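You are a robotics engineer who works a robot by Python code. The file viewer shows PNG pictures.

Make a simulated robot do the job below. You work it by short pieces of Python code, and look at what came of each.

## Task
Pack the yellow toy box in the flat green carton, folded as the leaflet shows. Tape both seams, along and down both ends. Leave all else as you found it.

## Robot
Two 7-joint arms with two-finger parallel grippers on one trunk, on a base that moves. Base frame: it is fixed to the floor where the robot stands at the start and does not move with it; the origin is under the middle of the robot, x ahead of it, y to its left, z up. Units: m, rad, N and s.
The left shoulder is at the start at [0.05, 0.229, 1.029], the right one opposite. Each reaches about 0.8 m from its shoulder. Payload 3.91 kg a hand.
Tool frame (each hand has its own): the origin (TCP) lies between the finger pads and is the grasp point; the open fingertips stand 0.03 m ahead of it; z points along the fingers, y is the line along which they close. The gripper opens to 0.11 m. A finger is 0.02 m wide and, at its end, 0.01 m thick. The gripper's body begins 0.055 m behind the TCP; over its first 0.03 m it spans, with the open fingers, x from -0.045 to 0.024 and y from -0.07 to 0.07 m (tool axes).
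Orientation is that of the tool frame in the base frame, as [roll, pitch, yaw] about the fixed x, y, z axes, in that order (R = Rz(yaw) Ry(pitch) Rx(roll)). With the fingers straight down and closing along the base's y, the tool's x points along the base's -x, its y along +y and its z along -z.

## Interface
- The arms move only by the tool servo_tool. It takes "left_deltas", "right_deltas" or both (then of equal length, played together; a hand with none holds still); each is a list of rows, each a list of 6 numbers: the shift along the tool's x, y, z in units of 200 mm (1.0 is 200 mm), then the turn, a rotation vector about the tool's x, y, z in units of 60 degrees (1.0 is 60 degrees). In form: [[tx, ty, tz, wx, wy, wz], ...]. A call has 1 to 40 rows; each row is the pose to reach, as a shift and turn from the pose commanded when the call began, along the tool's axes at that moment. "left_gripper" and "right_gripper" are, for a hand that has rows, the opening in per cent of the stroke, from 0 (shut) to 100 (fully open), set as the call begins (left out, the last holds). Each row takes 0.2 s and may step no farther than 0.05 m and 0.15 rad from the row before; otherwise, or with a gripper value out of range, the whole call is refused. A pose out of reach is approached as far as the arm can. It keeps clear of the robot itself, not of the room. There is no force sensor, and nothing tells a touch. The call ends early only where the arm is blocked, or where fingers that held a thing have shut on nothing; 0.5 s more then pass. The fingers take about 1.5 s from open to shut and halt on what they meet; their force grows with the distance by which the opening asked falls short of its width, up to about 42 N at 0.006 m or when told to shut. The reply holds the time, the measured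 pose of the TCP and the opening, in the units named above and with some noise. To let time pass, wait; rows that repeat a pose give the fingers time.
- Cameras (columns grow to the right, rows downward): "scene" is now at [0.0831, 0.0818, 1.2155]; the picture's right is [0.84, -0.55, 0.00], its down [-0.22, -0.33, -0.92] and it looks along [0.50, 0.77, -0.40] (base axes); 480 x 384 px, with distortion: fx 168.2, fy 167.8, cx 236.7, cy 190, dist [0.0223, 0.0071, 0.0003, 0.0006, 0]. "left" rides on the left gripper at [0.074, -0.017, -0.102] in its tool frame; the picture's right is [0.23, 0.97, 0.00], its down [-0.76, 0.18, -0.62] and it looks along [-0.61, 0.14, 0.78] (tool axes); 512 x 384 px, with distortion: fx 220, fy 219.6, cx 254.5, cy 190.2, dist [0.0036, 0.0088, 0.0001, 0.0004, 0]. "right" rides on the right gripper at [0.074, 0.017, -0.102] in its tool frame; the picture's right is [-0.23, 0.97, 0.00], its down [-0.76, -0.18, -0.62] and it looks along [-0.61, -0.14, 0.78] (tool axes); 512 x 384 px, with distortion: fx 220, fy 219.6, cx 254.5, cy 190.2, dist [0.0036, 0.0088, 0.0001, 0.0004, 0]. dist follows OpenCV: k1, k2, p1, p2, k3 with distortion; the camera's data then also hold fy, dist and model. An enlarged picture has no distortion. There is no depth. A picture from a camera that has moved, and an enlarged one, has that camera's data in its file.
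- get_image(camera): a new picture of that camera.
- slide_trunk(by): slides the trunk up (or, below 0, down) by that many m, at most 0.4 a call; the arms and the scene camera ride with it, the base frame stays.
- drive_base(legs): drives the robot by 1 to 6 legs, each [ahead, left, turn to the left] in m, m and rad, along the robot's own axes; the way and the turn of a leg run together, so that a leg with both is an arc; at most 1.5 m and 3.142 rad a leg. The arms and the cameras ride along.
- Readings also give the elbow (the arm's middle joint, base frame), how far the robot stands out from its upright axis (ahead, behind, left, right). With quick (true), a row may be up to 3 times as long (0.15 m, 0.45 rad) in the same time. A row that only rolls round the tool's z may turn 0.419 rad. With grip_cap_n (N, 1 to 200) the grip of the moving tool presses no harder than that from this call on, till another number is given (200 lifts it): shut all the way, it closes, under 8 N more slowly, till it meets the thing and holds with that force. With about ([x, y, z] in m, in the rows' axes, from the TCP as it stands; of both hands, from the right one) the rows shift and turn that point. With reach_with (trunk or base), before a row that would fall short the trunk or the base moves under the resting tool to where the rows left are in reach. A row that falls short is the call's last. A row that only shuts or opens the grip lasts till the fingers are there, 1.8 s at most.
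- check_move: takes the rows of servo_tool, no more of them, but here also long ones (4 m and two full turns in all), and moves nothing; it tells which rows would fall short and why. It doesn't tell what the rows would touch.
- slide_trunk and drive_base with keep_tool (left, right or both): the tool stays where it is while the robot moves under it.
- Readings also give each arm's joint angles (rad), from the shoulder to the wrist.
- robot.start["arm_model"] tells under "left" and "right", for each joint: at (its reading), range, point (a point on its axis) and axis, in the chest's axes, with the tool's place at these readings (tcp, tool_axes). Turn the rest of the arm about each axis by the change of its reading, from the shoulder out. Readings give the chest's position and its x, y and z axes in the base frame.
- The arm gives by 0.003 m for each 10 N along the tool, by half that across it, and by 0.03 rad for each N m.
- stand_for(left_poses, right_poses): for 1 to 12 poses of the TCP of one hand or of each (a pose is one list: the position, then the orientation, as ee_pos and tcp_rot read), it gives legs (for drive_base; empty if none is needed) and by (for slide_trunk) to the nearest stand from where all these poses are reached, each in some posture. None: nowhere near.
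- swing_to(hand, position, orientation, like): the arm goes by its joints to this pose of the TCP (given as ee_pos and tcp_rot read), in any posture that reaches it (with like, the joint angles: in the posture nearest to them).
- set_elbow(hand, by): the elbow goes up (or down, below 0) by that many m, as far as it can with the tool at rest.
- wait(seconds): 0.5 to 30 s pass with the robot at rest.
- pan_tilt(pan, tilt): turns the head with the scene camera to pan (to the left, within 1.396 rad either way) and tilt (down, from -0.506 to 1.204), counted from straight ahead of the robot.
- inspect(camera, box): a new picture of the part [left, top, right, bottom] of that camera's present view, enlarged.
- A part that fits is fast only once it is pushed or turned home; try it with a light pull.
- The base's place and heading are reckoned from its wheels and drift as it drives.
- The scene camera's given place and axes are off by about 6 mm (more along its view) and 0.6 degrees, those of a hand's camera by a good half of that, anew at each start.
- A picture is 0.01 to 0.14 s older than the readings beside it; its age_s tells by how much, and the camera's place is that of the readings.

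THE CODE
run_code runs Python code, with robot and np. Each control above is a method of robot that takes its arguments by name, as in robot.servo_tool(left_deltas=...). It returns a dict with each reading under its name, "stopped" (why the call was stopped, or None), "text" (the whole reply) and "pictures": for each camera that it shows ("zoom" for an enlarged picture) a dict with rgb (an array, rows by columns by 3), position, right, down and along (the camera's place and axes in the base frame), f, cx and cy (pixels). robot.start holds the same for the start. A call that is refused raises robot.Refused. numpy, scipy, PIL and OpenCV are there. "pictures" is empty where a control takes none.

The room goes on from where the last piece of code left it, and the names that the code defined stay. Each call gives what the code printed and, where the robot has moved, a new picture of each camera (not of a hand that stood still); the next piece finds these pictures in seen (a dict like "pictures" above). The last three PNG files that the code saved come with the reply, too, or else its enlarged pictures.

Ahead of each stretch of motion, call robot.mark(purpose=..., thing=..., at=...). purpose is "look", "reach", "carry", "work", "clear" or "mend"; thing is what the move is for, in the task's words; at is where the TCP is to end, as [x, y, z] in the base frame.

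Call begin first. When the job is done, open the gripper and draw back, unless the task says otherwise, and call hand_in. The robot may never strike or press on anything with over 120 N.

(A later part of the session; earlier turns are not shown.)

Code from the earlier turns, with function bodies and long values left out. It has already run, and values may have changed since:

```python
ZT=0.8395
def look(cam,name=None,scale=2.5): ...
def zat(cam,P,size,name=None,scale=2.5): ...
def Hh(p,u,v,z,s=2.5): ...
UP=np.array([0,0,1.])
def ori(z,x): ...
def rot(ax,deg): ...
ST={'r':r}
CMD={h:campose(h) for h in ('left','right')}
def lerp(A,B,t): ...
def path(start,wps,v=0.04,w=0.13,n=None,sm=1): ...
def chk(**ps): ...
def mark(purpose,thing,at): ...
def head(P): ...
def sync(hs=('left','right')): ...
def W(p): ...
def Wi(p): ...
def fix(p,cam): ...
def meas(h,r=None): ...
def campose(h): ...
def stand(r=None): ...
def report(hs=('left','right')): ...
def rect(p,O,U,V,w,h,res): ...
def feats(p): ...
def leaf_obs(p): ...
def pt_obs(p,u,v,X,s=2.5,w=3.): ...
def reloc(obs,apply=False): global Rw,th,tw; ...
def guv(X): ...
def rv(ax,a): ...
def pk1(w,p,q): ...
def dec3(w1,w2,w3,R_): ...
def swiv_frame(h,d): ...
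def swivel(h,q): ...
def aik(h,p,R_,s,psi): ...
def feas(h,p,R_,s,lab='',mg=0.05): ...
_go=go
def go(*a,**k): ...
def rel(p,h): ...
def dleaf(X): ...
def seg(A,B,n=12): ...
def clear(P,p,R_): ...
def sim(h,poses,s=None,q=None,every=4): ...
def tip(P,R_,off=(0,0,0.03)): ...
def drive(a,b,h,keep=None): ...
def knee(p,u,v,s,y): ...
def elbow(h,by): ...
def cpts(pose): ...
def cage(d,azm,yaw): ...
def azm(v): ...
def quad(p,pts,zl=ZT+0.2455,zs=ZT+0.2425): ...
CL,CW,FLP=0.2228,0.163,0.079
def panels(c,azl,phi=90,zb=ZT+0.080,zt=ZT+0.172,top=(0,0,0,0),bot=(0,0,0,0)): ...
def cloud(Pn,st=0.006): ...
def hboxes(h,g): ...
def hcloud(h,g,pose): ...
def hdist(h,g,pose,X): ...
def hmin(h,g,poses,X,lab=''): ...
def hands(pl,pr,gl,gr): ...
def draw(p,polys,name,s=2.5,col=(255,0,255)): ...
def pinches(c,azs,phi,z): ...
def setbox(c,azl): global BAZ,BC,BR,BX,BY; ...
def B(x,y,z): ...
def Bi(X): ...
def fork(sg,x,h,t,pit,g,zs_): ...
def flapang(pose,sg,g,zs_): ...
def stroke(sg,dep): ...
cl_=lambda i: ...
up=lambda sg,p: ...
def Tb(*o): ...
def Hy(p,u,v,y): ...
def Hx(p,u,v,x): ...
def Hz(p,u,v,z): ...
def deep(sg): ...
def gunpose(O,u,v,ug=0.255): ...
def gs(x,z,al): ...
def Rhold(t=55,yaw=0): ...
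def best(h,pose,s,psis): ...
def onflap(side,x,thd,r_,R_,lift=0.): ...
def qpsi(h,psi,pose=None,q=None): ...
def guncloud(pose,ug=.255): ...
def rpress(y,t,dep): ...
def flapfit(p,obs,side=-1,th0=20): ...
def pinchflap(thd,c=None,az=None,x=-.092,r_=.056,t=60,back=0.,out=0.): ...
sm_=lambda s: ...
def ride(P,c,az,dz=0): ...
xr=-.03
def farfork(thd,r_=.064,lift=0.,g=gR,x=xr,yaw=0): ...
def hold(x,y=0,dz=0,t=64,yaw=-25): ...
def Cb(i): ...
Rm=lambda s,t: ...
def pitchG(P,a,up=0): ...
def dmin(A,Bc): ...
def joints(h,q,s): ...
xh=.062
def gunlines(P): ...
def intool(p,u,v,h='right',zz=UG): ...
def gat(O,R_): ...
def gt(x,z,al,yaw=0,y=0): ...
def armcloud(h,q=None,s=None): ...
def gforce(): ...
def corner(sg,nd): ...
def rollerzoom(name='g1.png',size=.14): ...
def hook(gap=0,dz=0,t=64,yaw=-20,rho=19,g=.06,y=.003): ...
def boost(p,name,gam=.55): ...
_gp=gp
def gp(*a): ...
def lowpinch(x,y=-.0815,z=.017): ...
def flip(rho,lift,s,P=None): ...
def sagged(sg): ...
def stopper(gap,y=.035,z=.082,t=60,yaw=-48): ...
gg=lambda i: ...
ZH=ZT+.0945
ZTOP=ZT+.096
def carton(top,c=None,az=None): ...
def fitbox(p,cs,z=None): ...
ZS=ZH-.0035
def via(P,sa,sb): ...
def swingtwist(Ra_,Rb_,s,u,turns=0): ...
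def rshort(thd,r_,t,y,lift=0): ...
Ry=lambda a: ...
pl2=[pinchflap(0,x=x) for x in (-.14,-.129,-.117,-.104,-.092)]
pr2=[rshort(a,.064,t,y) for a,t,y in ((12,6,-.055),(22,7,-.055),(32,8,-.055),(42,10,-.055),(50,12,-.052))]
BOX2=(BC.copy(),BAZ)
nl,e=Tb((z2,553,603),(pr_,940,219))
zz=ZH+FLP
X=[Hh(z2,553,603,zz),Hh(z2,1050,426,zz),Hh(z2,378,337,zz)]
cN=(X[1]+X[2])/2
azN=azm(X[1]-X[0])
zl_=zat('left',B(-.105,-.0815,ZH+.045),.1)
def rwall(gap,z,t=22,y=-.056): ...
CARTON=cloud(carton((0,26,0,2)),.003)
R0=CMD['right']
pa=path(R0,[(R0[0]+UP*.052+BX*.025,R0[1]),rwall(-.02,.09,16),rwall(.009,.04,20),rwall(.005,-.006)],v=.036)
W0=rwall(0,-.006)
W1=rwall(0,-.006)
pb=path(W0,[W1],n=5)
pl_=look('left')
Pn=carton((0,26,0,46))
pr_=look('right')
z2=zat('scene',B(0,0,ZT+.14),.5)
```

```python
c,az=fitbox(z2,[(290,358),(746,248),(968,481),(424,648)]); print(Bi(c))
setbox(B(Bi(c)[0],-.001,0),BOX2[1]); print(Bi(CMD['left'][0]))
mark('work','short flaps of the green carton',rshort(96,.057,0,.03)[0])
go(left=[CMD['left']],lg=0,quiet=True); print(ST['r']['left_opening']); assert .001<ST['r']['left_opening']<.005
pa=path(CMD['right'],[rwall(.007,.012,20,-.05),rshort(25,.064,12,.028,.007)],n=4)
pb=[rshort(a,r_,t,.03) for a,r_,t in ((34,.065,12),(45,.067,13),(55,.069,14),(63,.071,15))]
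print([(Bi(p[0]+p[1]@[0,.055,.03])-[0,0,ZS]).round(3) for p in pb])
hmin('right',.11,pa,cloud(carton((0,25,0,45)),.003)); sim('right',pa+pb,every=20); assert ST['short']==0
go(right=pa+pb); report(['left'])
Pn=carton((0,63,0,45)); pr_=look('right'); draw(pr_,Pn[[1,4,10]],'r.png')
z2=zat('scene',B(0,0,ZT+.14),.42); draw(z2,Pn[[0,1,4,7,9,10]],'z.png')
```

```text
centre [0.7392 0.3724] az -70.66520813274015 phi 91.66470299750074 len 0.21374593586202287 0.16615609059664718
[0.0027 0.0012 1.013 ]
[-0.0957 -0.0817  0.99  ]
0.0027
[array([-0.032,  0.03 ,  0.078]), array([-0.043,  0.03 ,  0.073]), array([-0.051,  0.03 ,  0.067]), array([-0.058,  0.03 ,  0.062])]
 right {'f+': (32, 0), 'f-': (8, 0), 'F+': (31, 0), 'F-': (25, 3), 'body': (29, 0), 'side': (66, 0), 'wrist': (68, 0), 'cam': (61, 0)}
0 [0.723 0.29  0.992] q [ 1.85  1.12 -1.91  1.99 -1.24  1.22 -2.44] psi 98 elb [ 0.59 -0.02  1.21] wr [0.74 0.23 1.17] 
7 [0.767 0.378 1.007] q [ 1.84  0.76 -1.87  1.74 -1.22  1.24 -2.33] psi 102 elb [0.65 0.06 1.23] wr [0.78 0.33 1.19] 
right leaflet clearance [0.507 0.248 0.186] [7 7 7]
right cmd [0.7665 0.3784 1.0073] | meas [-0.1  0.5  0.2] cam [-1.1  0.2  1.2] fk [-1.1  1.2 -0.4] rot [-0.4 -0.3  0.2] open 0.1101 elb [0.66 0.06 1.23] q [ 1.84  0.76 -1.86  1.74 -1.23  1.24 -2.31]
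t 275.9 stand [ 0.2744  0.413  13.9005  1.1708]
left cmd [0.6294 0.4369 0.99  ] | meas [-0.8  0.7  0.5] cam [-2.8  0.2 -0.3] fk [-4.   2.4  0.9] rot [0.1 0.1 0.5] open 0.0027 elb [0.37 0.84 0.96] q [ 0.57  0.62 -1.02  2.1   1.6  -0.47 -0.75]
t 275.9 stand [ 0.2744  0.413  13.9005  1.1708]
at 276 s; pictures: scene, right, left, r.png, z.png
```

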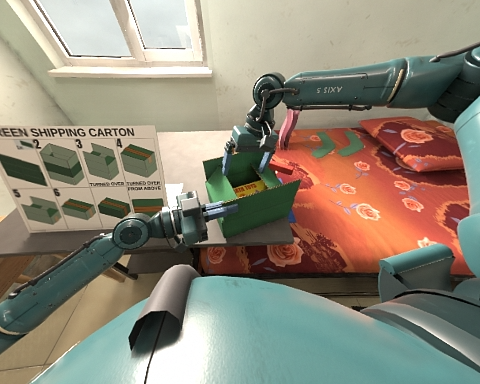

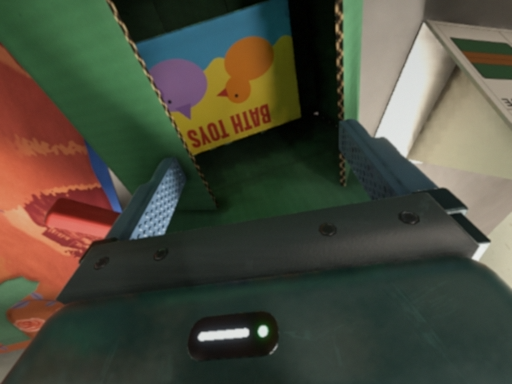

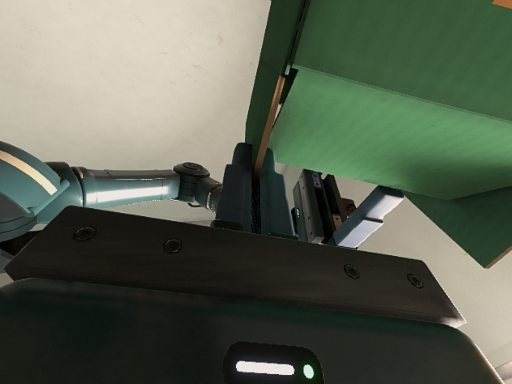

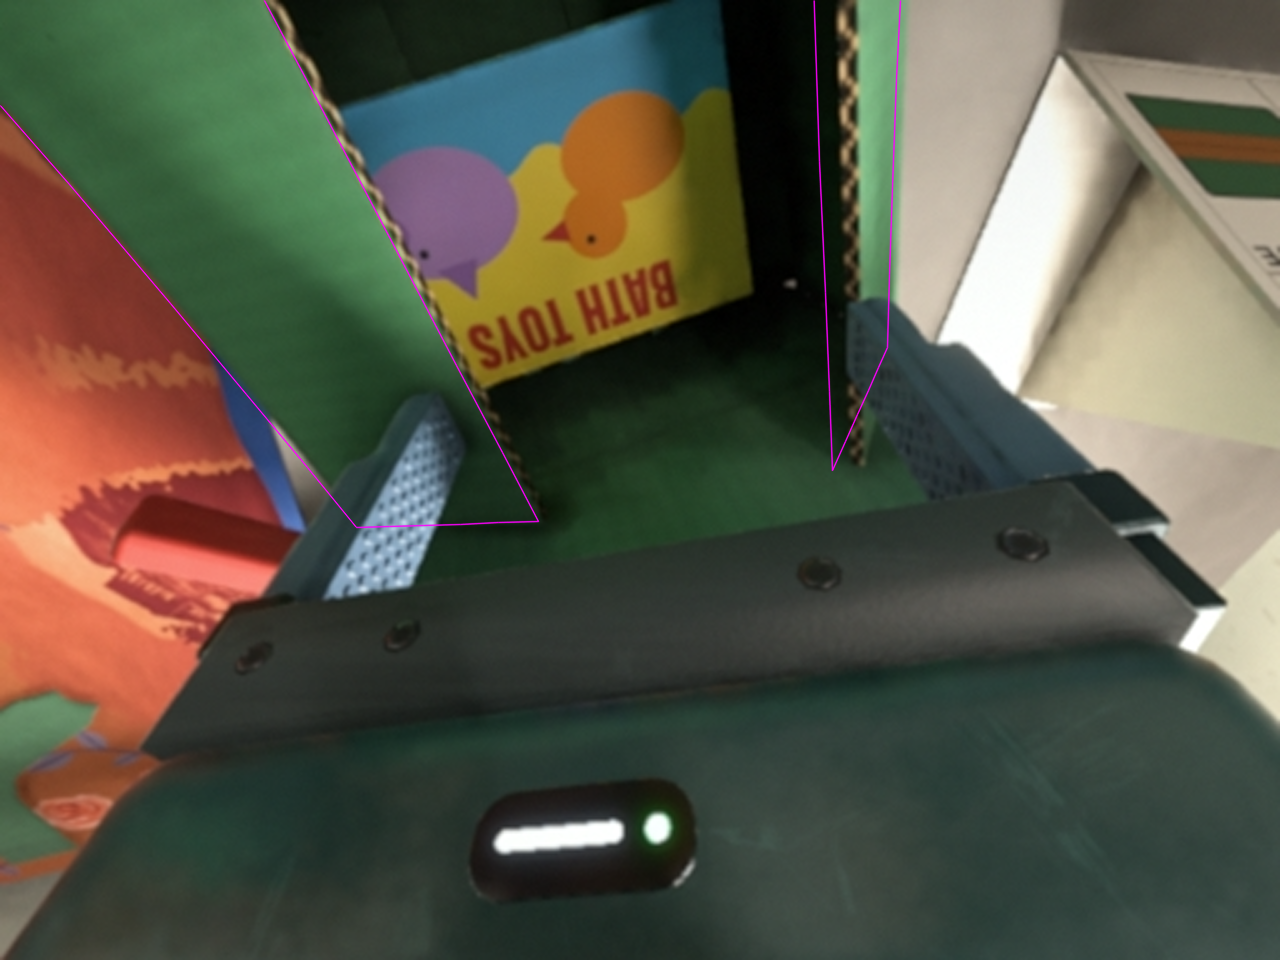

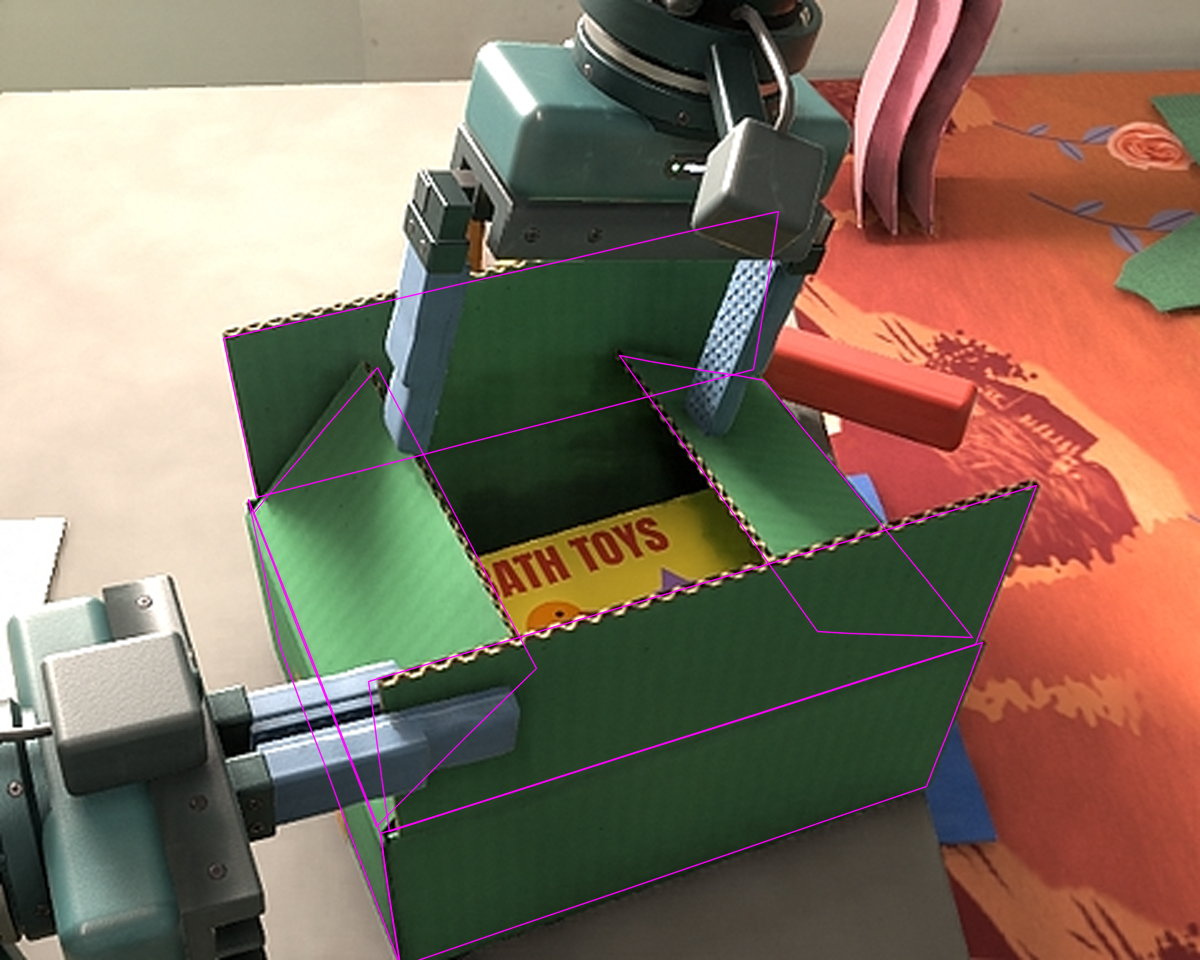

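```python
def rtwo(x,z,t,y=.03): return tip(B(x,y,ZS+z),rot(BY,t)@ori(-UP,-BY),(0,-.055,.03))
pc=[rtwo(.0435,.029,16),rtwo(.044,.020,13),rtwo(.048,.010,9),rtwo(.052,0,4),rtwo(.054,-.005,0)]
go(right=pc,quiet=True)
Pn=carton((0,96,0,96)); pr_=look('right'); draw(pr_,Pn[[1,4,10]],'r.png')
z2=zat('scene',B(0,0,ZT+.14),.42); draw(z2,Pn[[0,1,4,7,9,10]],'z.png'); report()
ZH-=.001; XP=Bi(CMD['left'][0])[0]
pq=[pinchflap(a,x=XP) for a in np.linspace(7,63,9)]; hands(pq,pc[-1:],.003,.11); sim('left',pq,every=9); print(min(dleaf(hcloud('left',.003,p)).min() for p in pq))
hmin('left',.003,pq[-1:],cloud(carton((63,90,0,90))[[7,9,10]],.003))
```

```text
left cmd [0.6294 0.4369 0.99  ] | meas [-2.5  1.8  0.7] cam [-0.7  2.7  1.4] fk [-2.5  4.1 -0.7] rot [ 0.3 -0.1  1.3] open 0.0027 elb [0.38 0.84 0.96] q [ 0.57  0.62 -1.03  2.1   1.58 -0.45 -0.74]
right cmd [0.7653 0.3821 0.9555] | meas [0.1 3.2 4.2] cam [-1.1  3.9  4.1] fk [-0.7  4.6  3. ] rot [ 0.3 -0.1 -0.2] open 0.1091 elb [0.67 0.11 1.23] q [ 1.83  0.59 -1.99  1.72 -1.39  1.27 -2.16]
t 277.4 stand [ 0.2745  0.4131 13.9005  1.1704]
hand-hand left {'f+': (39, 8), 'f-': (44, 8), 'F+': (40, 8), 'F-': (47, 8), 'body': (77, 6), 'side': (97, 8), 'wrist': (120, 8), 'cam': (148, 5)}
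0 [0.636 0.439 0.989] q [ 0.59  0.59 -1.01  2.05  1.69 -0.5  -0.72] psi 54 elb [0.38 0.84 0.95] wr [0.58 0.62 1.01] 
8 [0.677 0.453 0.958] q [ 0.61  0.51 -0.99  1.76  2.12 -0.66 -0.22] psi 53 elb [0.4  0.82 0.95] wr [0.63 0.64 0.97] 
left leaflet clearance [0.223 0.039 0.052] [8 8 7]
0.031784062562500666
 left {'f+': (12, 0), 'f-': (24, 0), 'F+': (7, 0), 'F-': (22, 0), 'body': (35, 0), 'side': (62, 0), 'wrist': (80, 0), 'cam': (79, 0)}
at 277 s; pictures: scene, right, r.png, z.png
```

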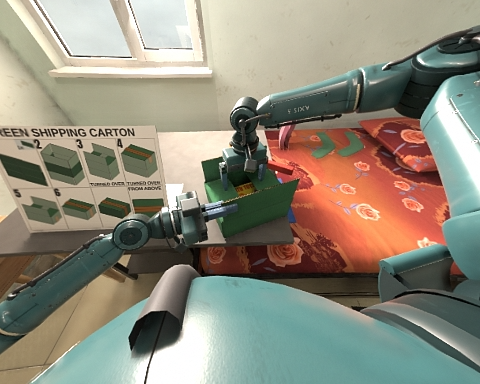

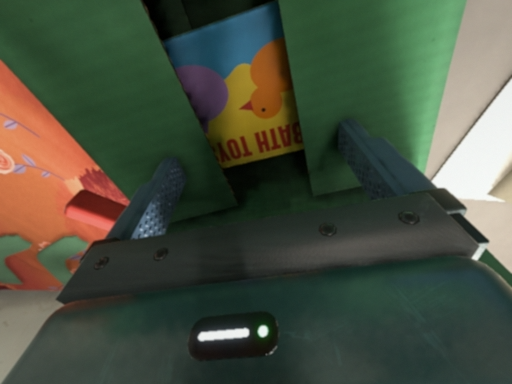

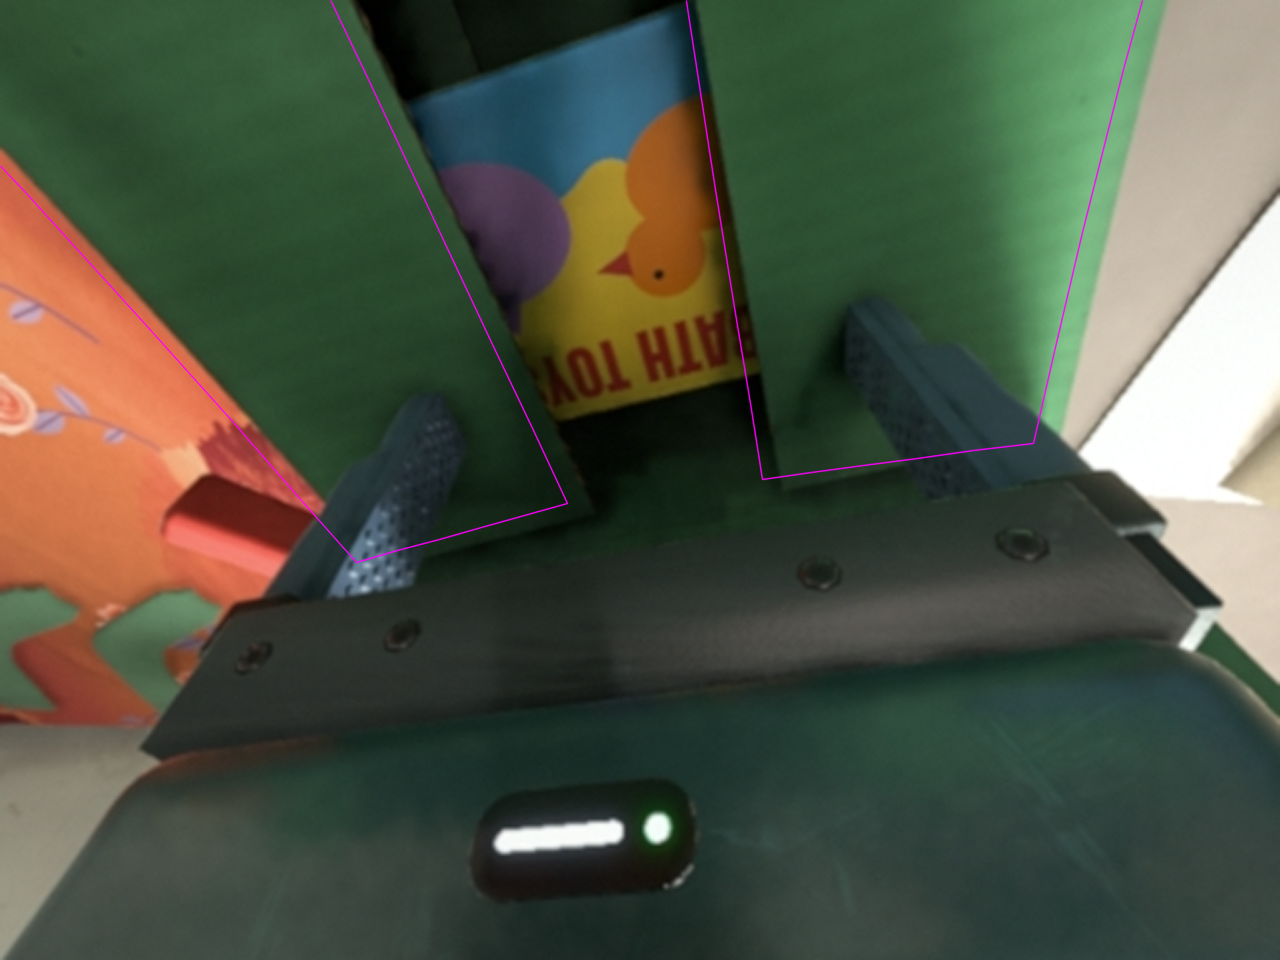

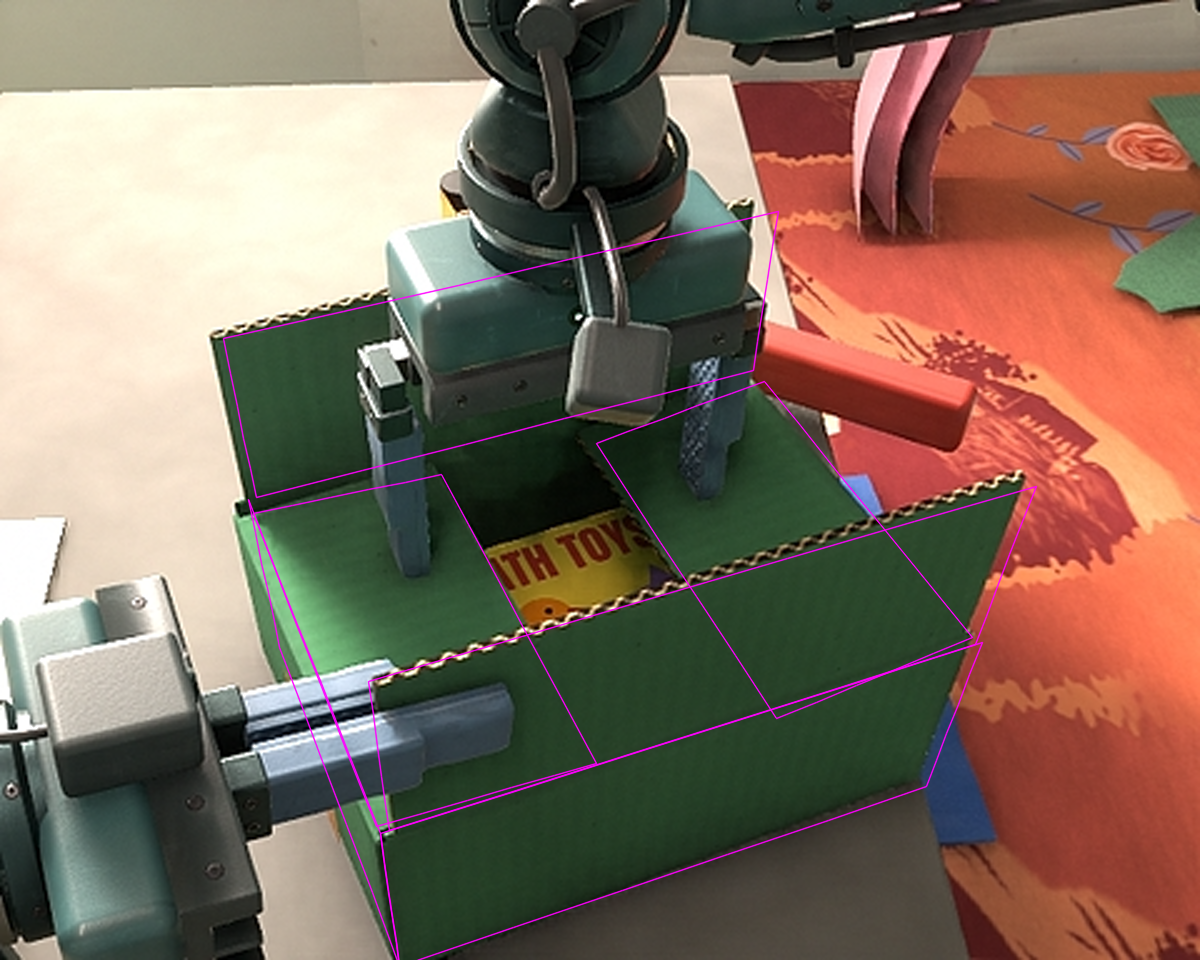

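```python
import inspect
ps=zat('scene',B(0,0,ZH),.5,'s.png'); pl=look('left','l.png'); pr=look('right','r.png')
report()
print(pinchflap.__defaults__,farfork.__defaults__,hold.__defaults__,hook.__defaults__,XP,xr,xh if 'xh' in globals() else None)
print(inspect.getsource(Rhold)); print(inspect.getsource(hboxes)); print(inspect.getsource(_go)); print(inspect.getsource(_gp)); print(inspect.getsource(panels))
```

```text
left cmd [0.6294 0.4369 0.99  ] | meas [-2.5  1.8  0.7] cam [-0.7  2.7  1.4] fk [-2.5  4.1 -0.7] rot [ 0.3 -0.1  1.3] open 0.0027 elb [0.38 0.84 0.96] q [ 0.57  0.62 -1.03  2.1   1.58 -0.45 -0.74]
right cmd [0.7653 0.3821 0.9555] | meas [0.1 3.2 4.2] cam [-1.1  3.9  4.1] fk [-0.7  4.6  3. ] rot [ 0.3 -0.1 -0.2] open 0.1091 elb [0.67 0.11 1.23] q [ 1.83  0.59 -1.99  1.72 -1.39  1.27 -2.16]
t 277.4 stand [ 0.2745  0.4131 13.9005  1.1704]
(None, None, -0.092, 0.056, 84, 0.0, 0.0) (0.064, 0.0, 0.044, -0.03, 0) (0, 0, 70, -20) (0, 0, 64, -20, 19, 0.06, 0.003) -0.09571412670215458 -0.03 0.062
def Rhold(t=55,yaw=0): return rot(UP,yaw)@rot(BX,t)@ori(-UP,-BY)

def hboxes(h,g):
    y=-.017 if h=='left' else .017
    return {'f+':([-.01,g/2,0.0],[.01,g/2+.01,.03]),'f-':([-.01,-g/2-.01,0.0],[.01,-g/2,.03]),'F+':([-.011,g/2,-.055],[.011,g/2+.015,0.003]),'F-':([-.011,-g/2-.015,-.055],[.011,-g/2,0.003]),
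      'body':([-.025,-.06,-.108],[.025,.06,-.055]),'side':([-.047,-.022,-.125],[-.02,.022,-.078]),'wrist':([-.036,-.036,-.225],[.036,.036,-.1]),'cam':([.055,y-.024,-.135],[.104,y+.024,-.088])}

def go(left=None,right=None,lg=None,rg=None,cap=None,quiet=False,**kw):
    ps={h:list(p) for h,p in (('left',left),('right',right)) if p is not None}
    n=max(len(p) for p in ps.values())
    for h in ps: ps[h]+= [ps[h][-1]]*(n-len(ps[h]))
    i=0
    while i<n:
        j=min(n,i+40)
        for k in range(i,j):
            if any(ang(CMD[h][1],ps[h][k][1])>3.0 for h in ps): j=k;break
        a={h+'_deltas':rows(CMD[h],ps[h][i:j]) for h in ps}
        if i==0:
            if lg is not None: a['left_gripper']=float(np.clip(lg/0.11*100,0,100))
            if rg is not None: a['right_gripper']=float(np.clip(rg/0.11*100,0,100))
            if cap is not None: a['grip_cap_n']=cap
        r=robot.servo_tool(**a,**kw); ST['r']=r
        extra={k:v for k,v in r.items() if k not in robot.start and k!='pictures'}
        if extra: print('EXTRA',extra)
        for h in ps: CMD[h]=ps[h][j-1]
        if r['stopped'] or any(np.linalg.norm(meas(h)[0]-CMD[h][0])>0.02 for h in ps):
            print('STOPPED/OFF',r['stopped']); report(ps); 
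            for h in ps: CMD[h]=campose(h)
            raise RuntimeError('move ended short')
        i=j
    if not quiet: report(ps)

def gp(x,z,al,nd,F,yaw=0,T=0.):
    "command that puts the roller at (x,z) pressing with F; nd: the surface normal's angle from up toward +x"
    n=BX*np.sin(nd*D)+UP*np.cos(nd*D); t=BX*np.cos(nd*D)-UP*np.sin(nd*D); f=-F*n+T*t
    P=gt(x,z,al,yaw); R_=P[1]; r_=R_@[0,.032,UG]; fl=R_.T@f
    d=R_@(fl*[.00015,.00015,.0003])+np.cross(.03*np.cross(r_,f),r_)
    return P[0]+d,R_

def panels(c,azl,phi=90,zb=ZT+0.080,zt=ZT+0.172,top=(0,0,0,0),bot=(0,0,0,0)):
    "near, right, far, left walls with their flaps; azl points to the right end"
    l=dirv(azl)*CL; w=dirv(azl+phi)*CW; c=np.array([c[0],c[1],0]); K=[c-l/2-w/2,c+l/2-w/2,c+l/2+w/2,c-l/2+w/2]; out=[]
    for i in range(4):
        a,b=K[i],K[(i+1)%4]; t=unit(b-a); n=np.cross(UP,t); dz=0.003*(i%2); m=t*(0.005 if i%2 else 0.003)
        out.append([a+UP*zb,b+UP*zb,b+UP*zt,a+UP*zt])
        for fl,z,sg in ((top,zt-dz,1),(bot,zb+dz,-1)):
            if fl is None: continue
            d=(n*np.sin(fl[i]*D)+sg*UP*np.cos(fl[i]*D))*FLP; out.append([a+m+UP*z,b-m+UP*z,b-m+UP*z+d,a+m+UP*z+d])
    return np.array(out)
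at 277 s; pictures: s.png, l.png, r.png
```

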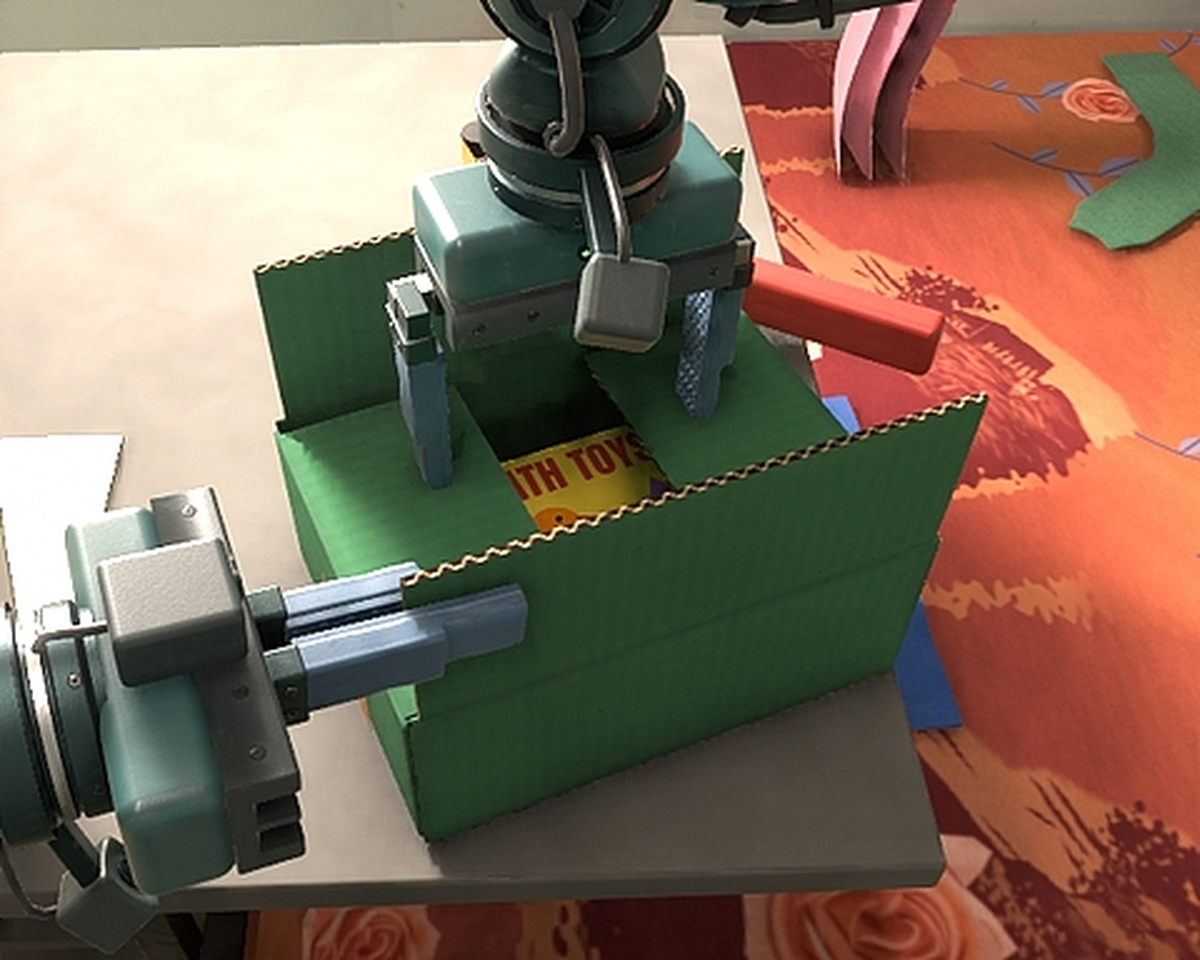

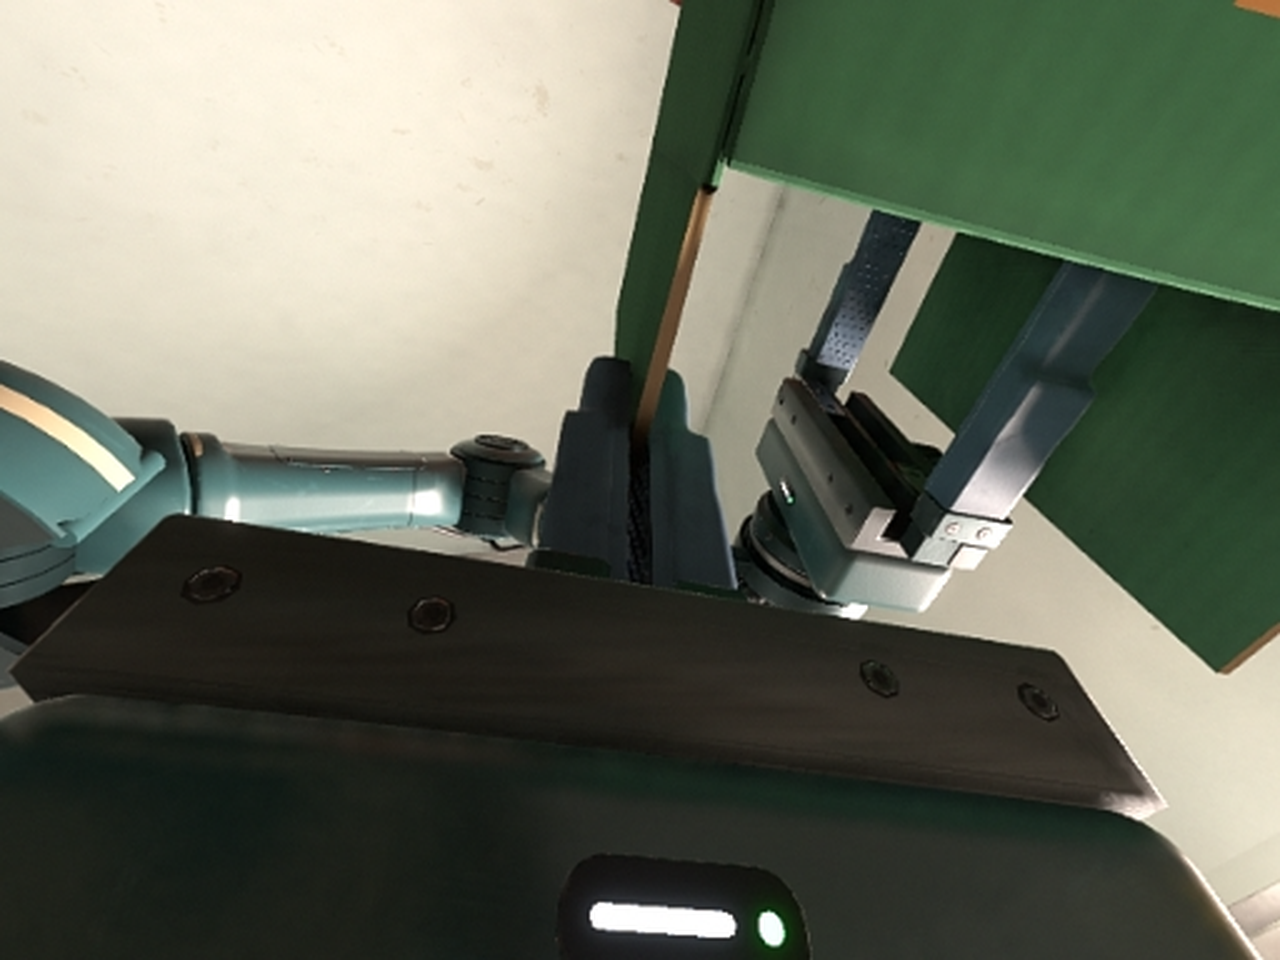

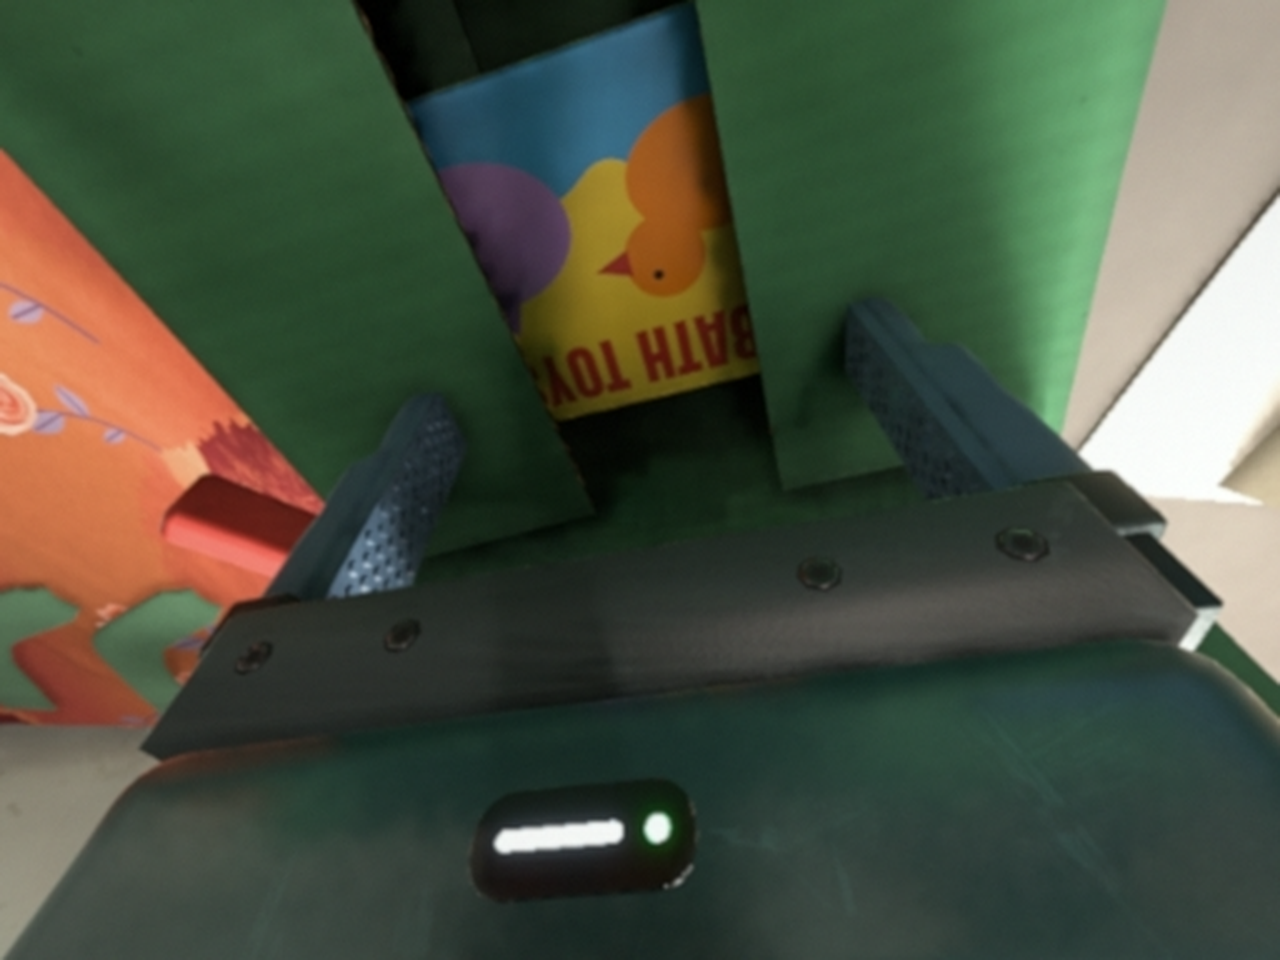

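```python
pq=[pinchflap(a,x=XP) for a in np.linspace(7,63,9)]
sim('left',pq); hands(pq,[CMD['right']],.003,.11)
assert ST['short']==0
mark('work','near long flap of the carton',pq[-1][0])
go(left=pq)
ps=zat('scene',B(0,0,ZH),.5); pl=look('left'); pr=look('right')
Pn=carton((63,90,0,90))
draw(ps,Pn[[0,1,7]],'s.png'); draw(pl,Pn[[1,9]],'l.png'); draw(pr,Pn[[1,4,10]],'r.png')
```

```text
0 [0.636 0.439 0.989] q [ 0.59  0.59 -1.01  2.05  1.69 -0.5  -0.72] psi 54 elb [0.38 0.84 0.95] wr [0.58 0.62 1.01] 
4 [0.66  0.447 0.979] q [ 0.61  0.55 -0.99  1.91  1.92 -0.59 -0.47] psi 53 elb [0.39 0.83 0.95] wr [0.61 0.63 1.  ] 
8 [0.677 0.453 0.958] q [ 0.61  0.51 -0.99  1.76  2.12 -0.66 -0.22] psi 53 elb [0.4  0.82 0.95] wr [0.63 0.64 0.97] 
left leaflet clearance [0.223 0.039 0.052] [8 8 7]
hand-hand left {'f+': (39, 8), 'f-': (44, 8), 'F+': (40, 8), 'F-': (47, 8), 'body': (77, 6), 'side': (97, 8), 'wrist': (120, 8), 'cam': (148, 5)}
left cmd [0.677  0.4527 0.9584] | meas [-1.2  4.   1.7] cam [0.5 3.8 0.4] fk [-1.1  5.2  1.5] rot [ 0.1 -0.5  1.3] open 0.0027 elb [0.39 0.82 0.95] q [ 0.6   0.54 -0.99  1.78  2.12 -0.63 -0.22]
t 279.6 stand [ 0.2744  0.413  13.9005  1.1704]
at 280 s; pictures: scene, left, s.png, l.png, r.png
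```

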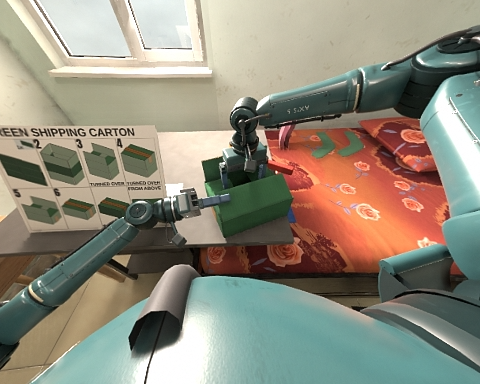

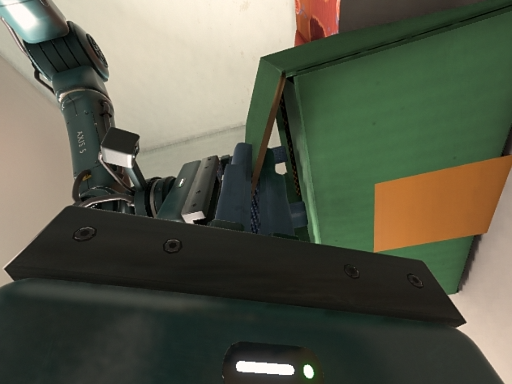

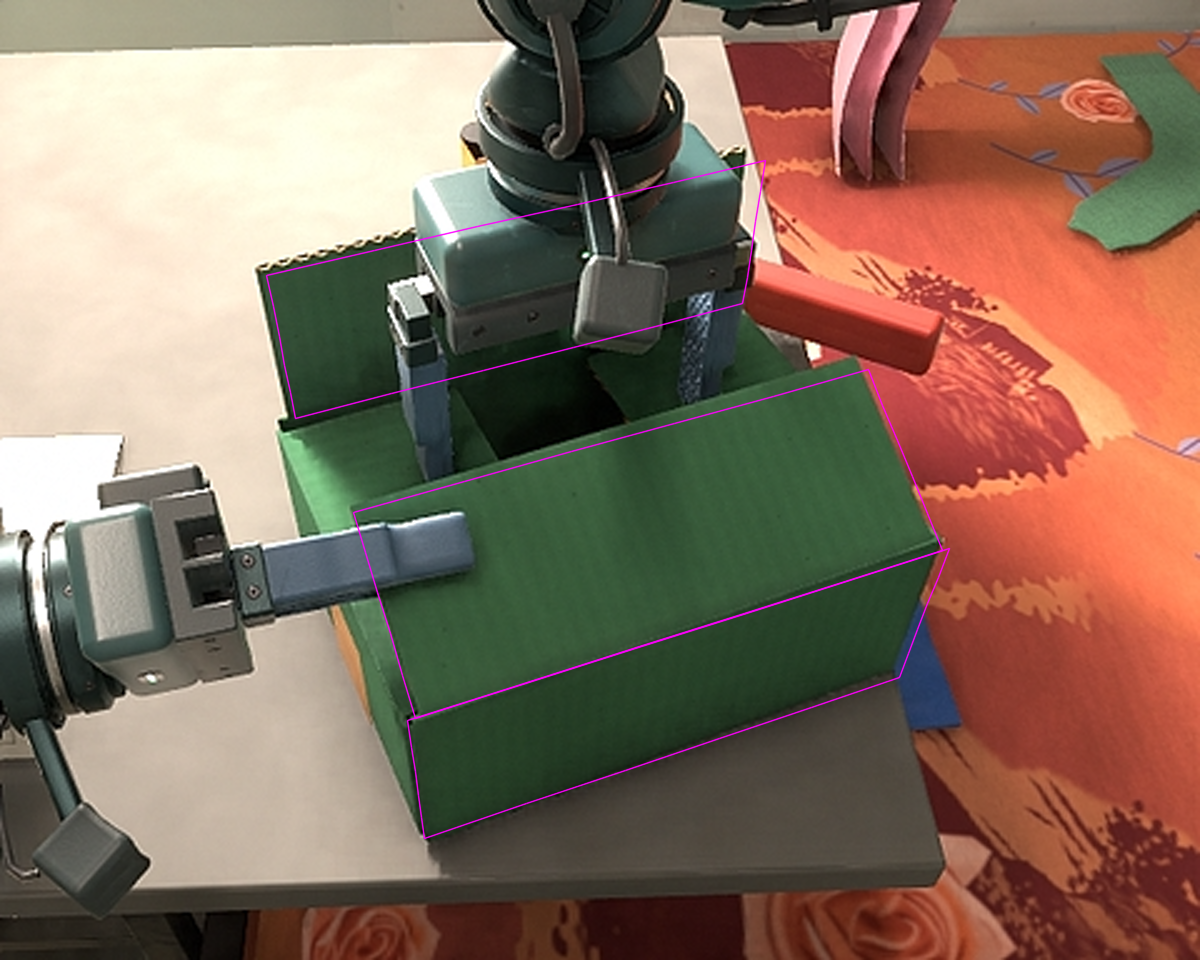

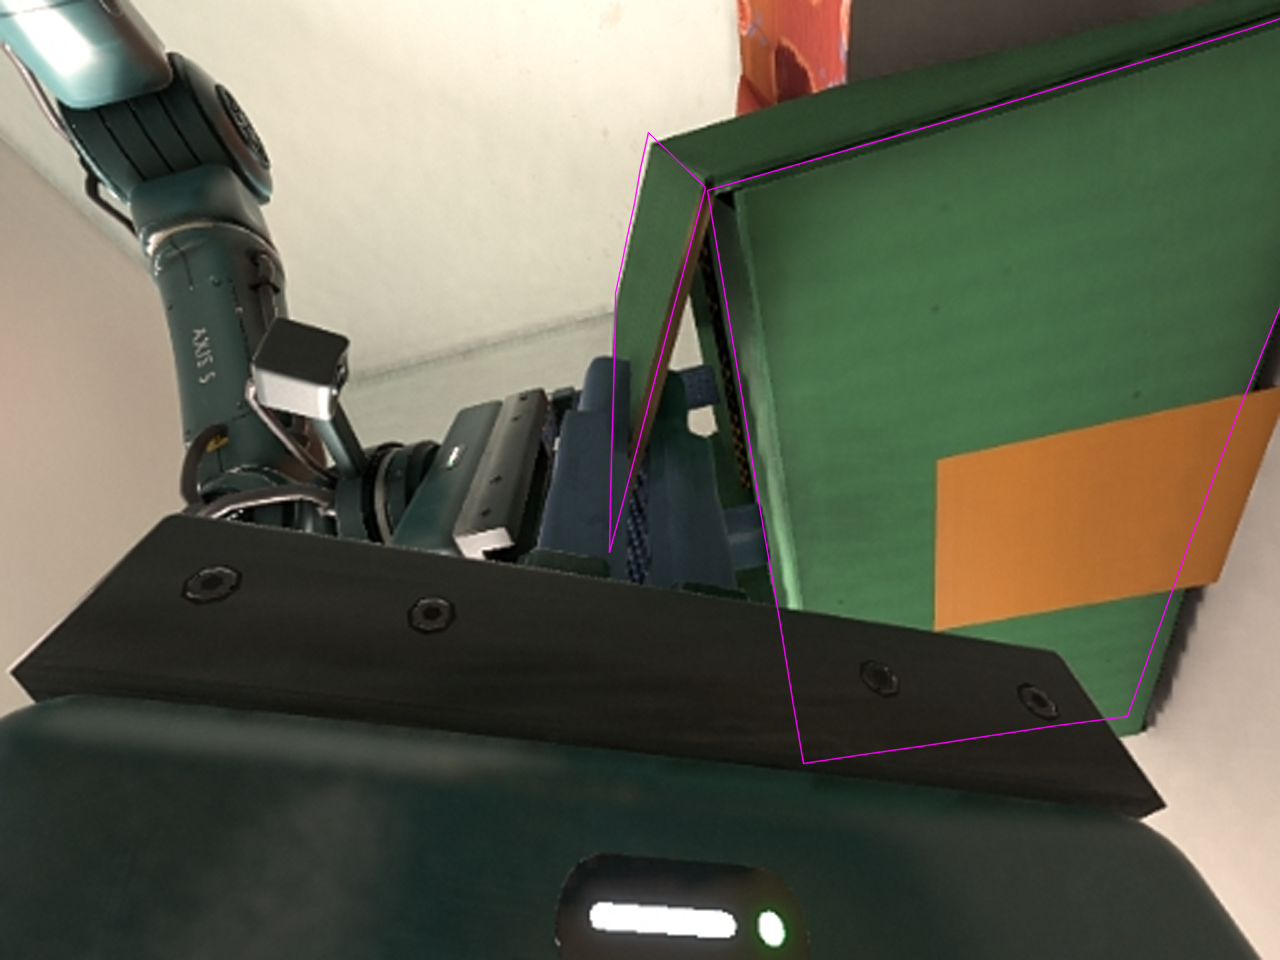

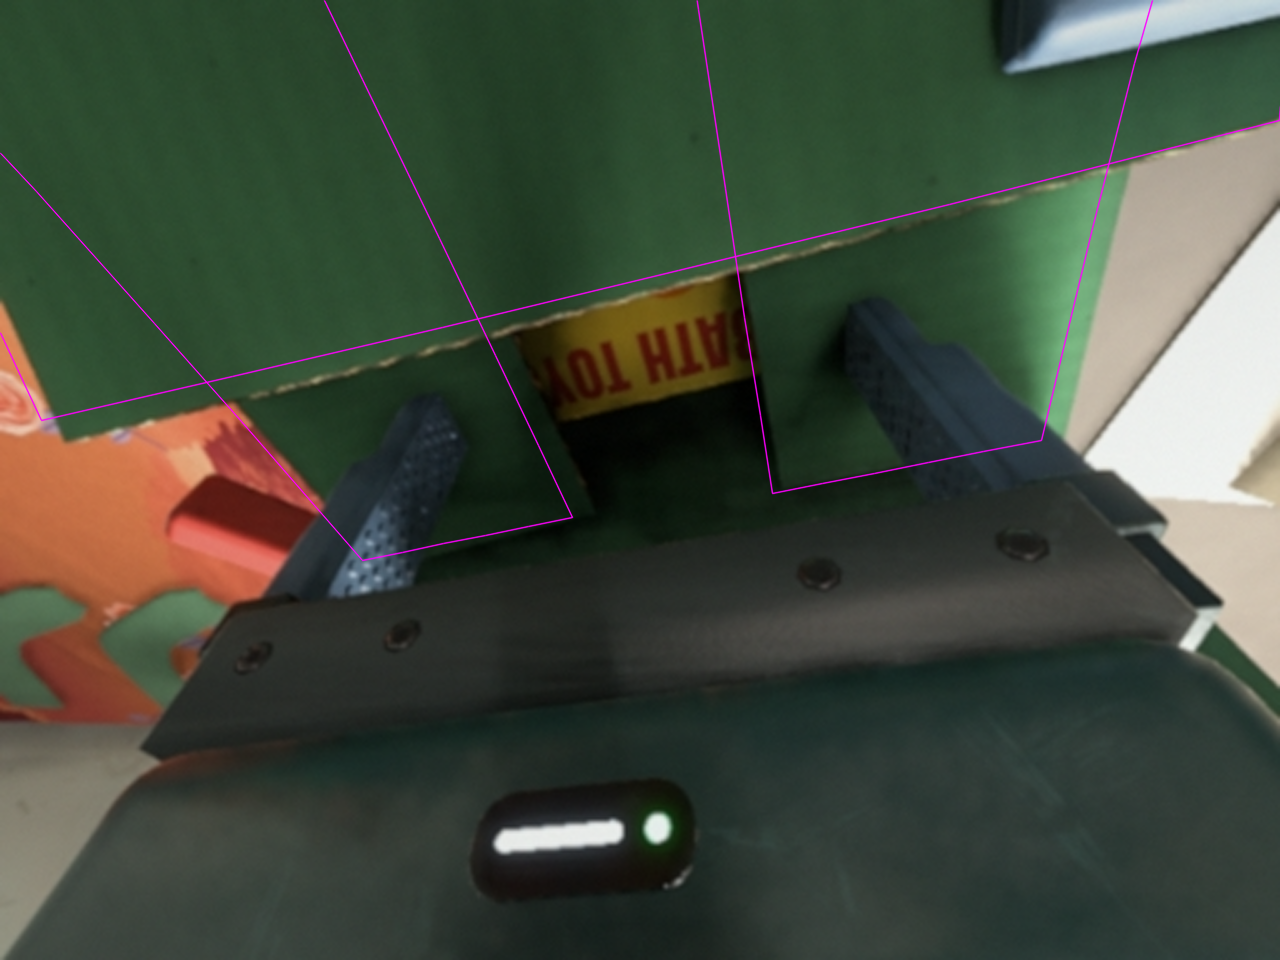

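```python
pf=path(CMD['right'],[tip(B(0,.026,ZH+.05),Ry(82)),tip(B(-.015,.037,ZH+.095),Ry(35)),farfork(0,.099,.012),farfork(0,.064,.010)],w=.14)
pg=[farfork(a) for a in np.linspace(4,60,8)]
q=sim('right',pf+pg+[tip(B(xr,0,ZTOP),Ry(0))],every=3); print(len(pf))
Pn=carton((63,80,0,80)); CARTON=cloud(Pn[[1,7]])
gs_=[max(.044,.11-.073*max(0,(i+1)*.2-.1)) for i in range(len(pf))]
for i,(p,g) in enumerate(zip(pf,gs_)):
    d=hdist('right',g,p,CARTON); k=min(d,key=d.get); print(i,round(g,3),(Bi(p[0]+p[1][:,2]*.03)-[0,0,ZH]).round(3),k,round(d[k]*1e3))
hands([CMD['left']]*len(pf+pg),pf+pg,.003,.044)
chk(right=pf+pg)
```

```text
0 [0.763 0.381 0.99 ] q [ 1.89  0.61 -1.97  1.74 -1.34  1.33 -2.08] psi 109 elb [0.66 0.11 1.25] wr [0.76 0.38 1.18] 
3 [0.764 0.387 1.032] q [ 1.98  0.59 -1.95  1.71 -1.25  1.39 -1.72] psi 110 elb [0.66 0.11 1.27] wr [0.76 0.39 1.22] 
6 [0.768 0.396 1.053] q [ 2.03  0.55 -1.97  1.66 -1.19  1.41 -1.33] psi 112 elb [0.65 0.12 1.29] wr [0.77 0.4  1.24] 
9 [0.783 0.411 1.06 ] q [ 2.05  0.48 -2.    1.56 -1.14  1.4  -0.98] psi 114 elb [0.66 0.14 1.29] wr [0.78 0.41 1.25] 
12 [0.795 0.423 1.027] q [ 2.    0.42 -2.05  1.5  -1.15  1.33 -0.72] psi 117 elb [0.66 0.16 1.28] wr [0.8  0.42 1.22] 
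15 [0.765 0.412 1.024] q [ 2.03  0.48 -2.06  1.66 -1.17  1.29 -0.63] psi 117 elb [0.66 0.14 1.29] wr [0.76 0.41 1.21] 
18 [0.743 0.405 1.01 ] q [ 2.04  0.51 -2.08  1.76 -1.2   1.25 -0.56] psi 117 elb [0.66 0.13 1.29] wr [0.74 0.41 1.2 ] 
21 [0.728 0.4   0.966] q [ 1.98  0.52 -2.14  1.84 -1.29  1.15 -0.49] psi 118 elb [0.66 0.13 1.27] wr [0.73 0.4  1.16] 
right leaflet clearance [0.446 0.174 0.099] [12 12 12]
13
0 0.103 [-0.001  0.028  0.027] f- 23
1 0.088 [-0.002  0.027  0.05 ] f- 22
2 0.073 [-0.004  0.029  0.061] F+ 27
3 0.059 [-0.006  0.031  0.069] f+ 24
4 0.044 [-0.009  0.032  0.076] f+ 22
5 0.044 [-0.011  0.034  0.083] f+ 19
6 0.044 [-0.014  0.037  0.09 ] f+ 18
7 0.044 [-0.017  0.041  0.094] f+ 17
8 0.044 [-0.02   0.048  0.096] f+ 17
9 0.044 [-0.023  0.056  0.097] f+ 18
10 0.044 [-0.026  0.064  0.098] f+ 19
11 0.044 [-0.029  0.07   0.09 ] f+ 15
12 0.044 [-0.03   0.071  0.064] f+ 12
hand-hand left {'f+': (26, 20), 'f-': (25, 20), 'F+': (52, 20), 'F-': (52, 20), 'body': (67, 20), 'side': (88, 20), 'wrist': (93, 20), 'cam': (152, 20)}
right every row is in reach
at 280 s; pictures: scene
```

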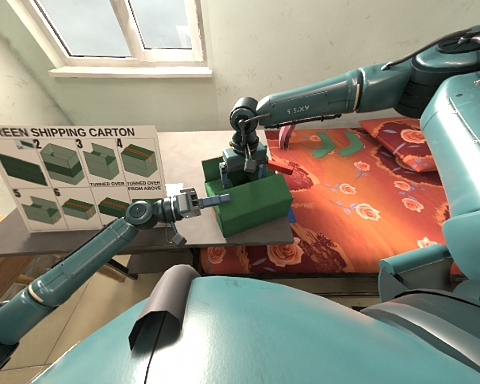

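```python
mark('reach','far long flap of the carton',pf[-1][0])
go(right=pf,rg=.044); report(('left',))
ps=zat('scene',B(0,0,ZH),.5); pl=look('left'); pr=look('right')
Pn=carton((63,90,0,90))
draw(ps,Pn[[0,1,7]],'s.png'); draw(pl,Pn[[1,9]],'l.png'); draw(pr,Pn[[1,7]],'r.png')
```

```text
right cmd [0.7951 0.4225 1.027 ] | meas [1.1 1.  0.7] cam [ 0.9  0.8 -0.3] fk [-0.5  2.4 -0.5] rot [-0.1  0.1  0.2] open 0.0442 elb [0.67 0.16 1.28] q [ 2.    0.41 -2.06  1.49 -1.14  1.32 -0.72]
t 283.2 stand [ 0.2744  0.413  13.9005  1.17  ]
left cmd [0.677  0.4527 0.9584] | meas [-1.3  1.4  2. ] cam [-1.3  1.2  1.1] fk [-2.4  3.1  0.6] rot [ 0.3 -0.2  0.2] open 0.0027 elb [0.4  0.83 0.95] q [ 0.61  0.53 -0.99  1.78  2.13 -0.65 -0.22]
t 283.2 stand [ 0.2744  0.413  13.9005  1.17  ]
at 283 s; pictures: scene, right, s.png, l.png, r.png
```

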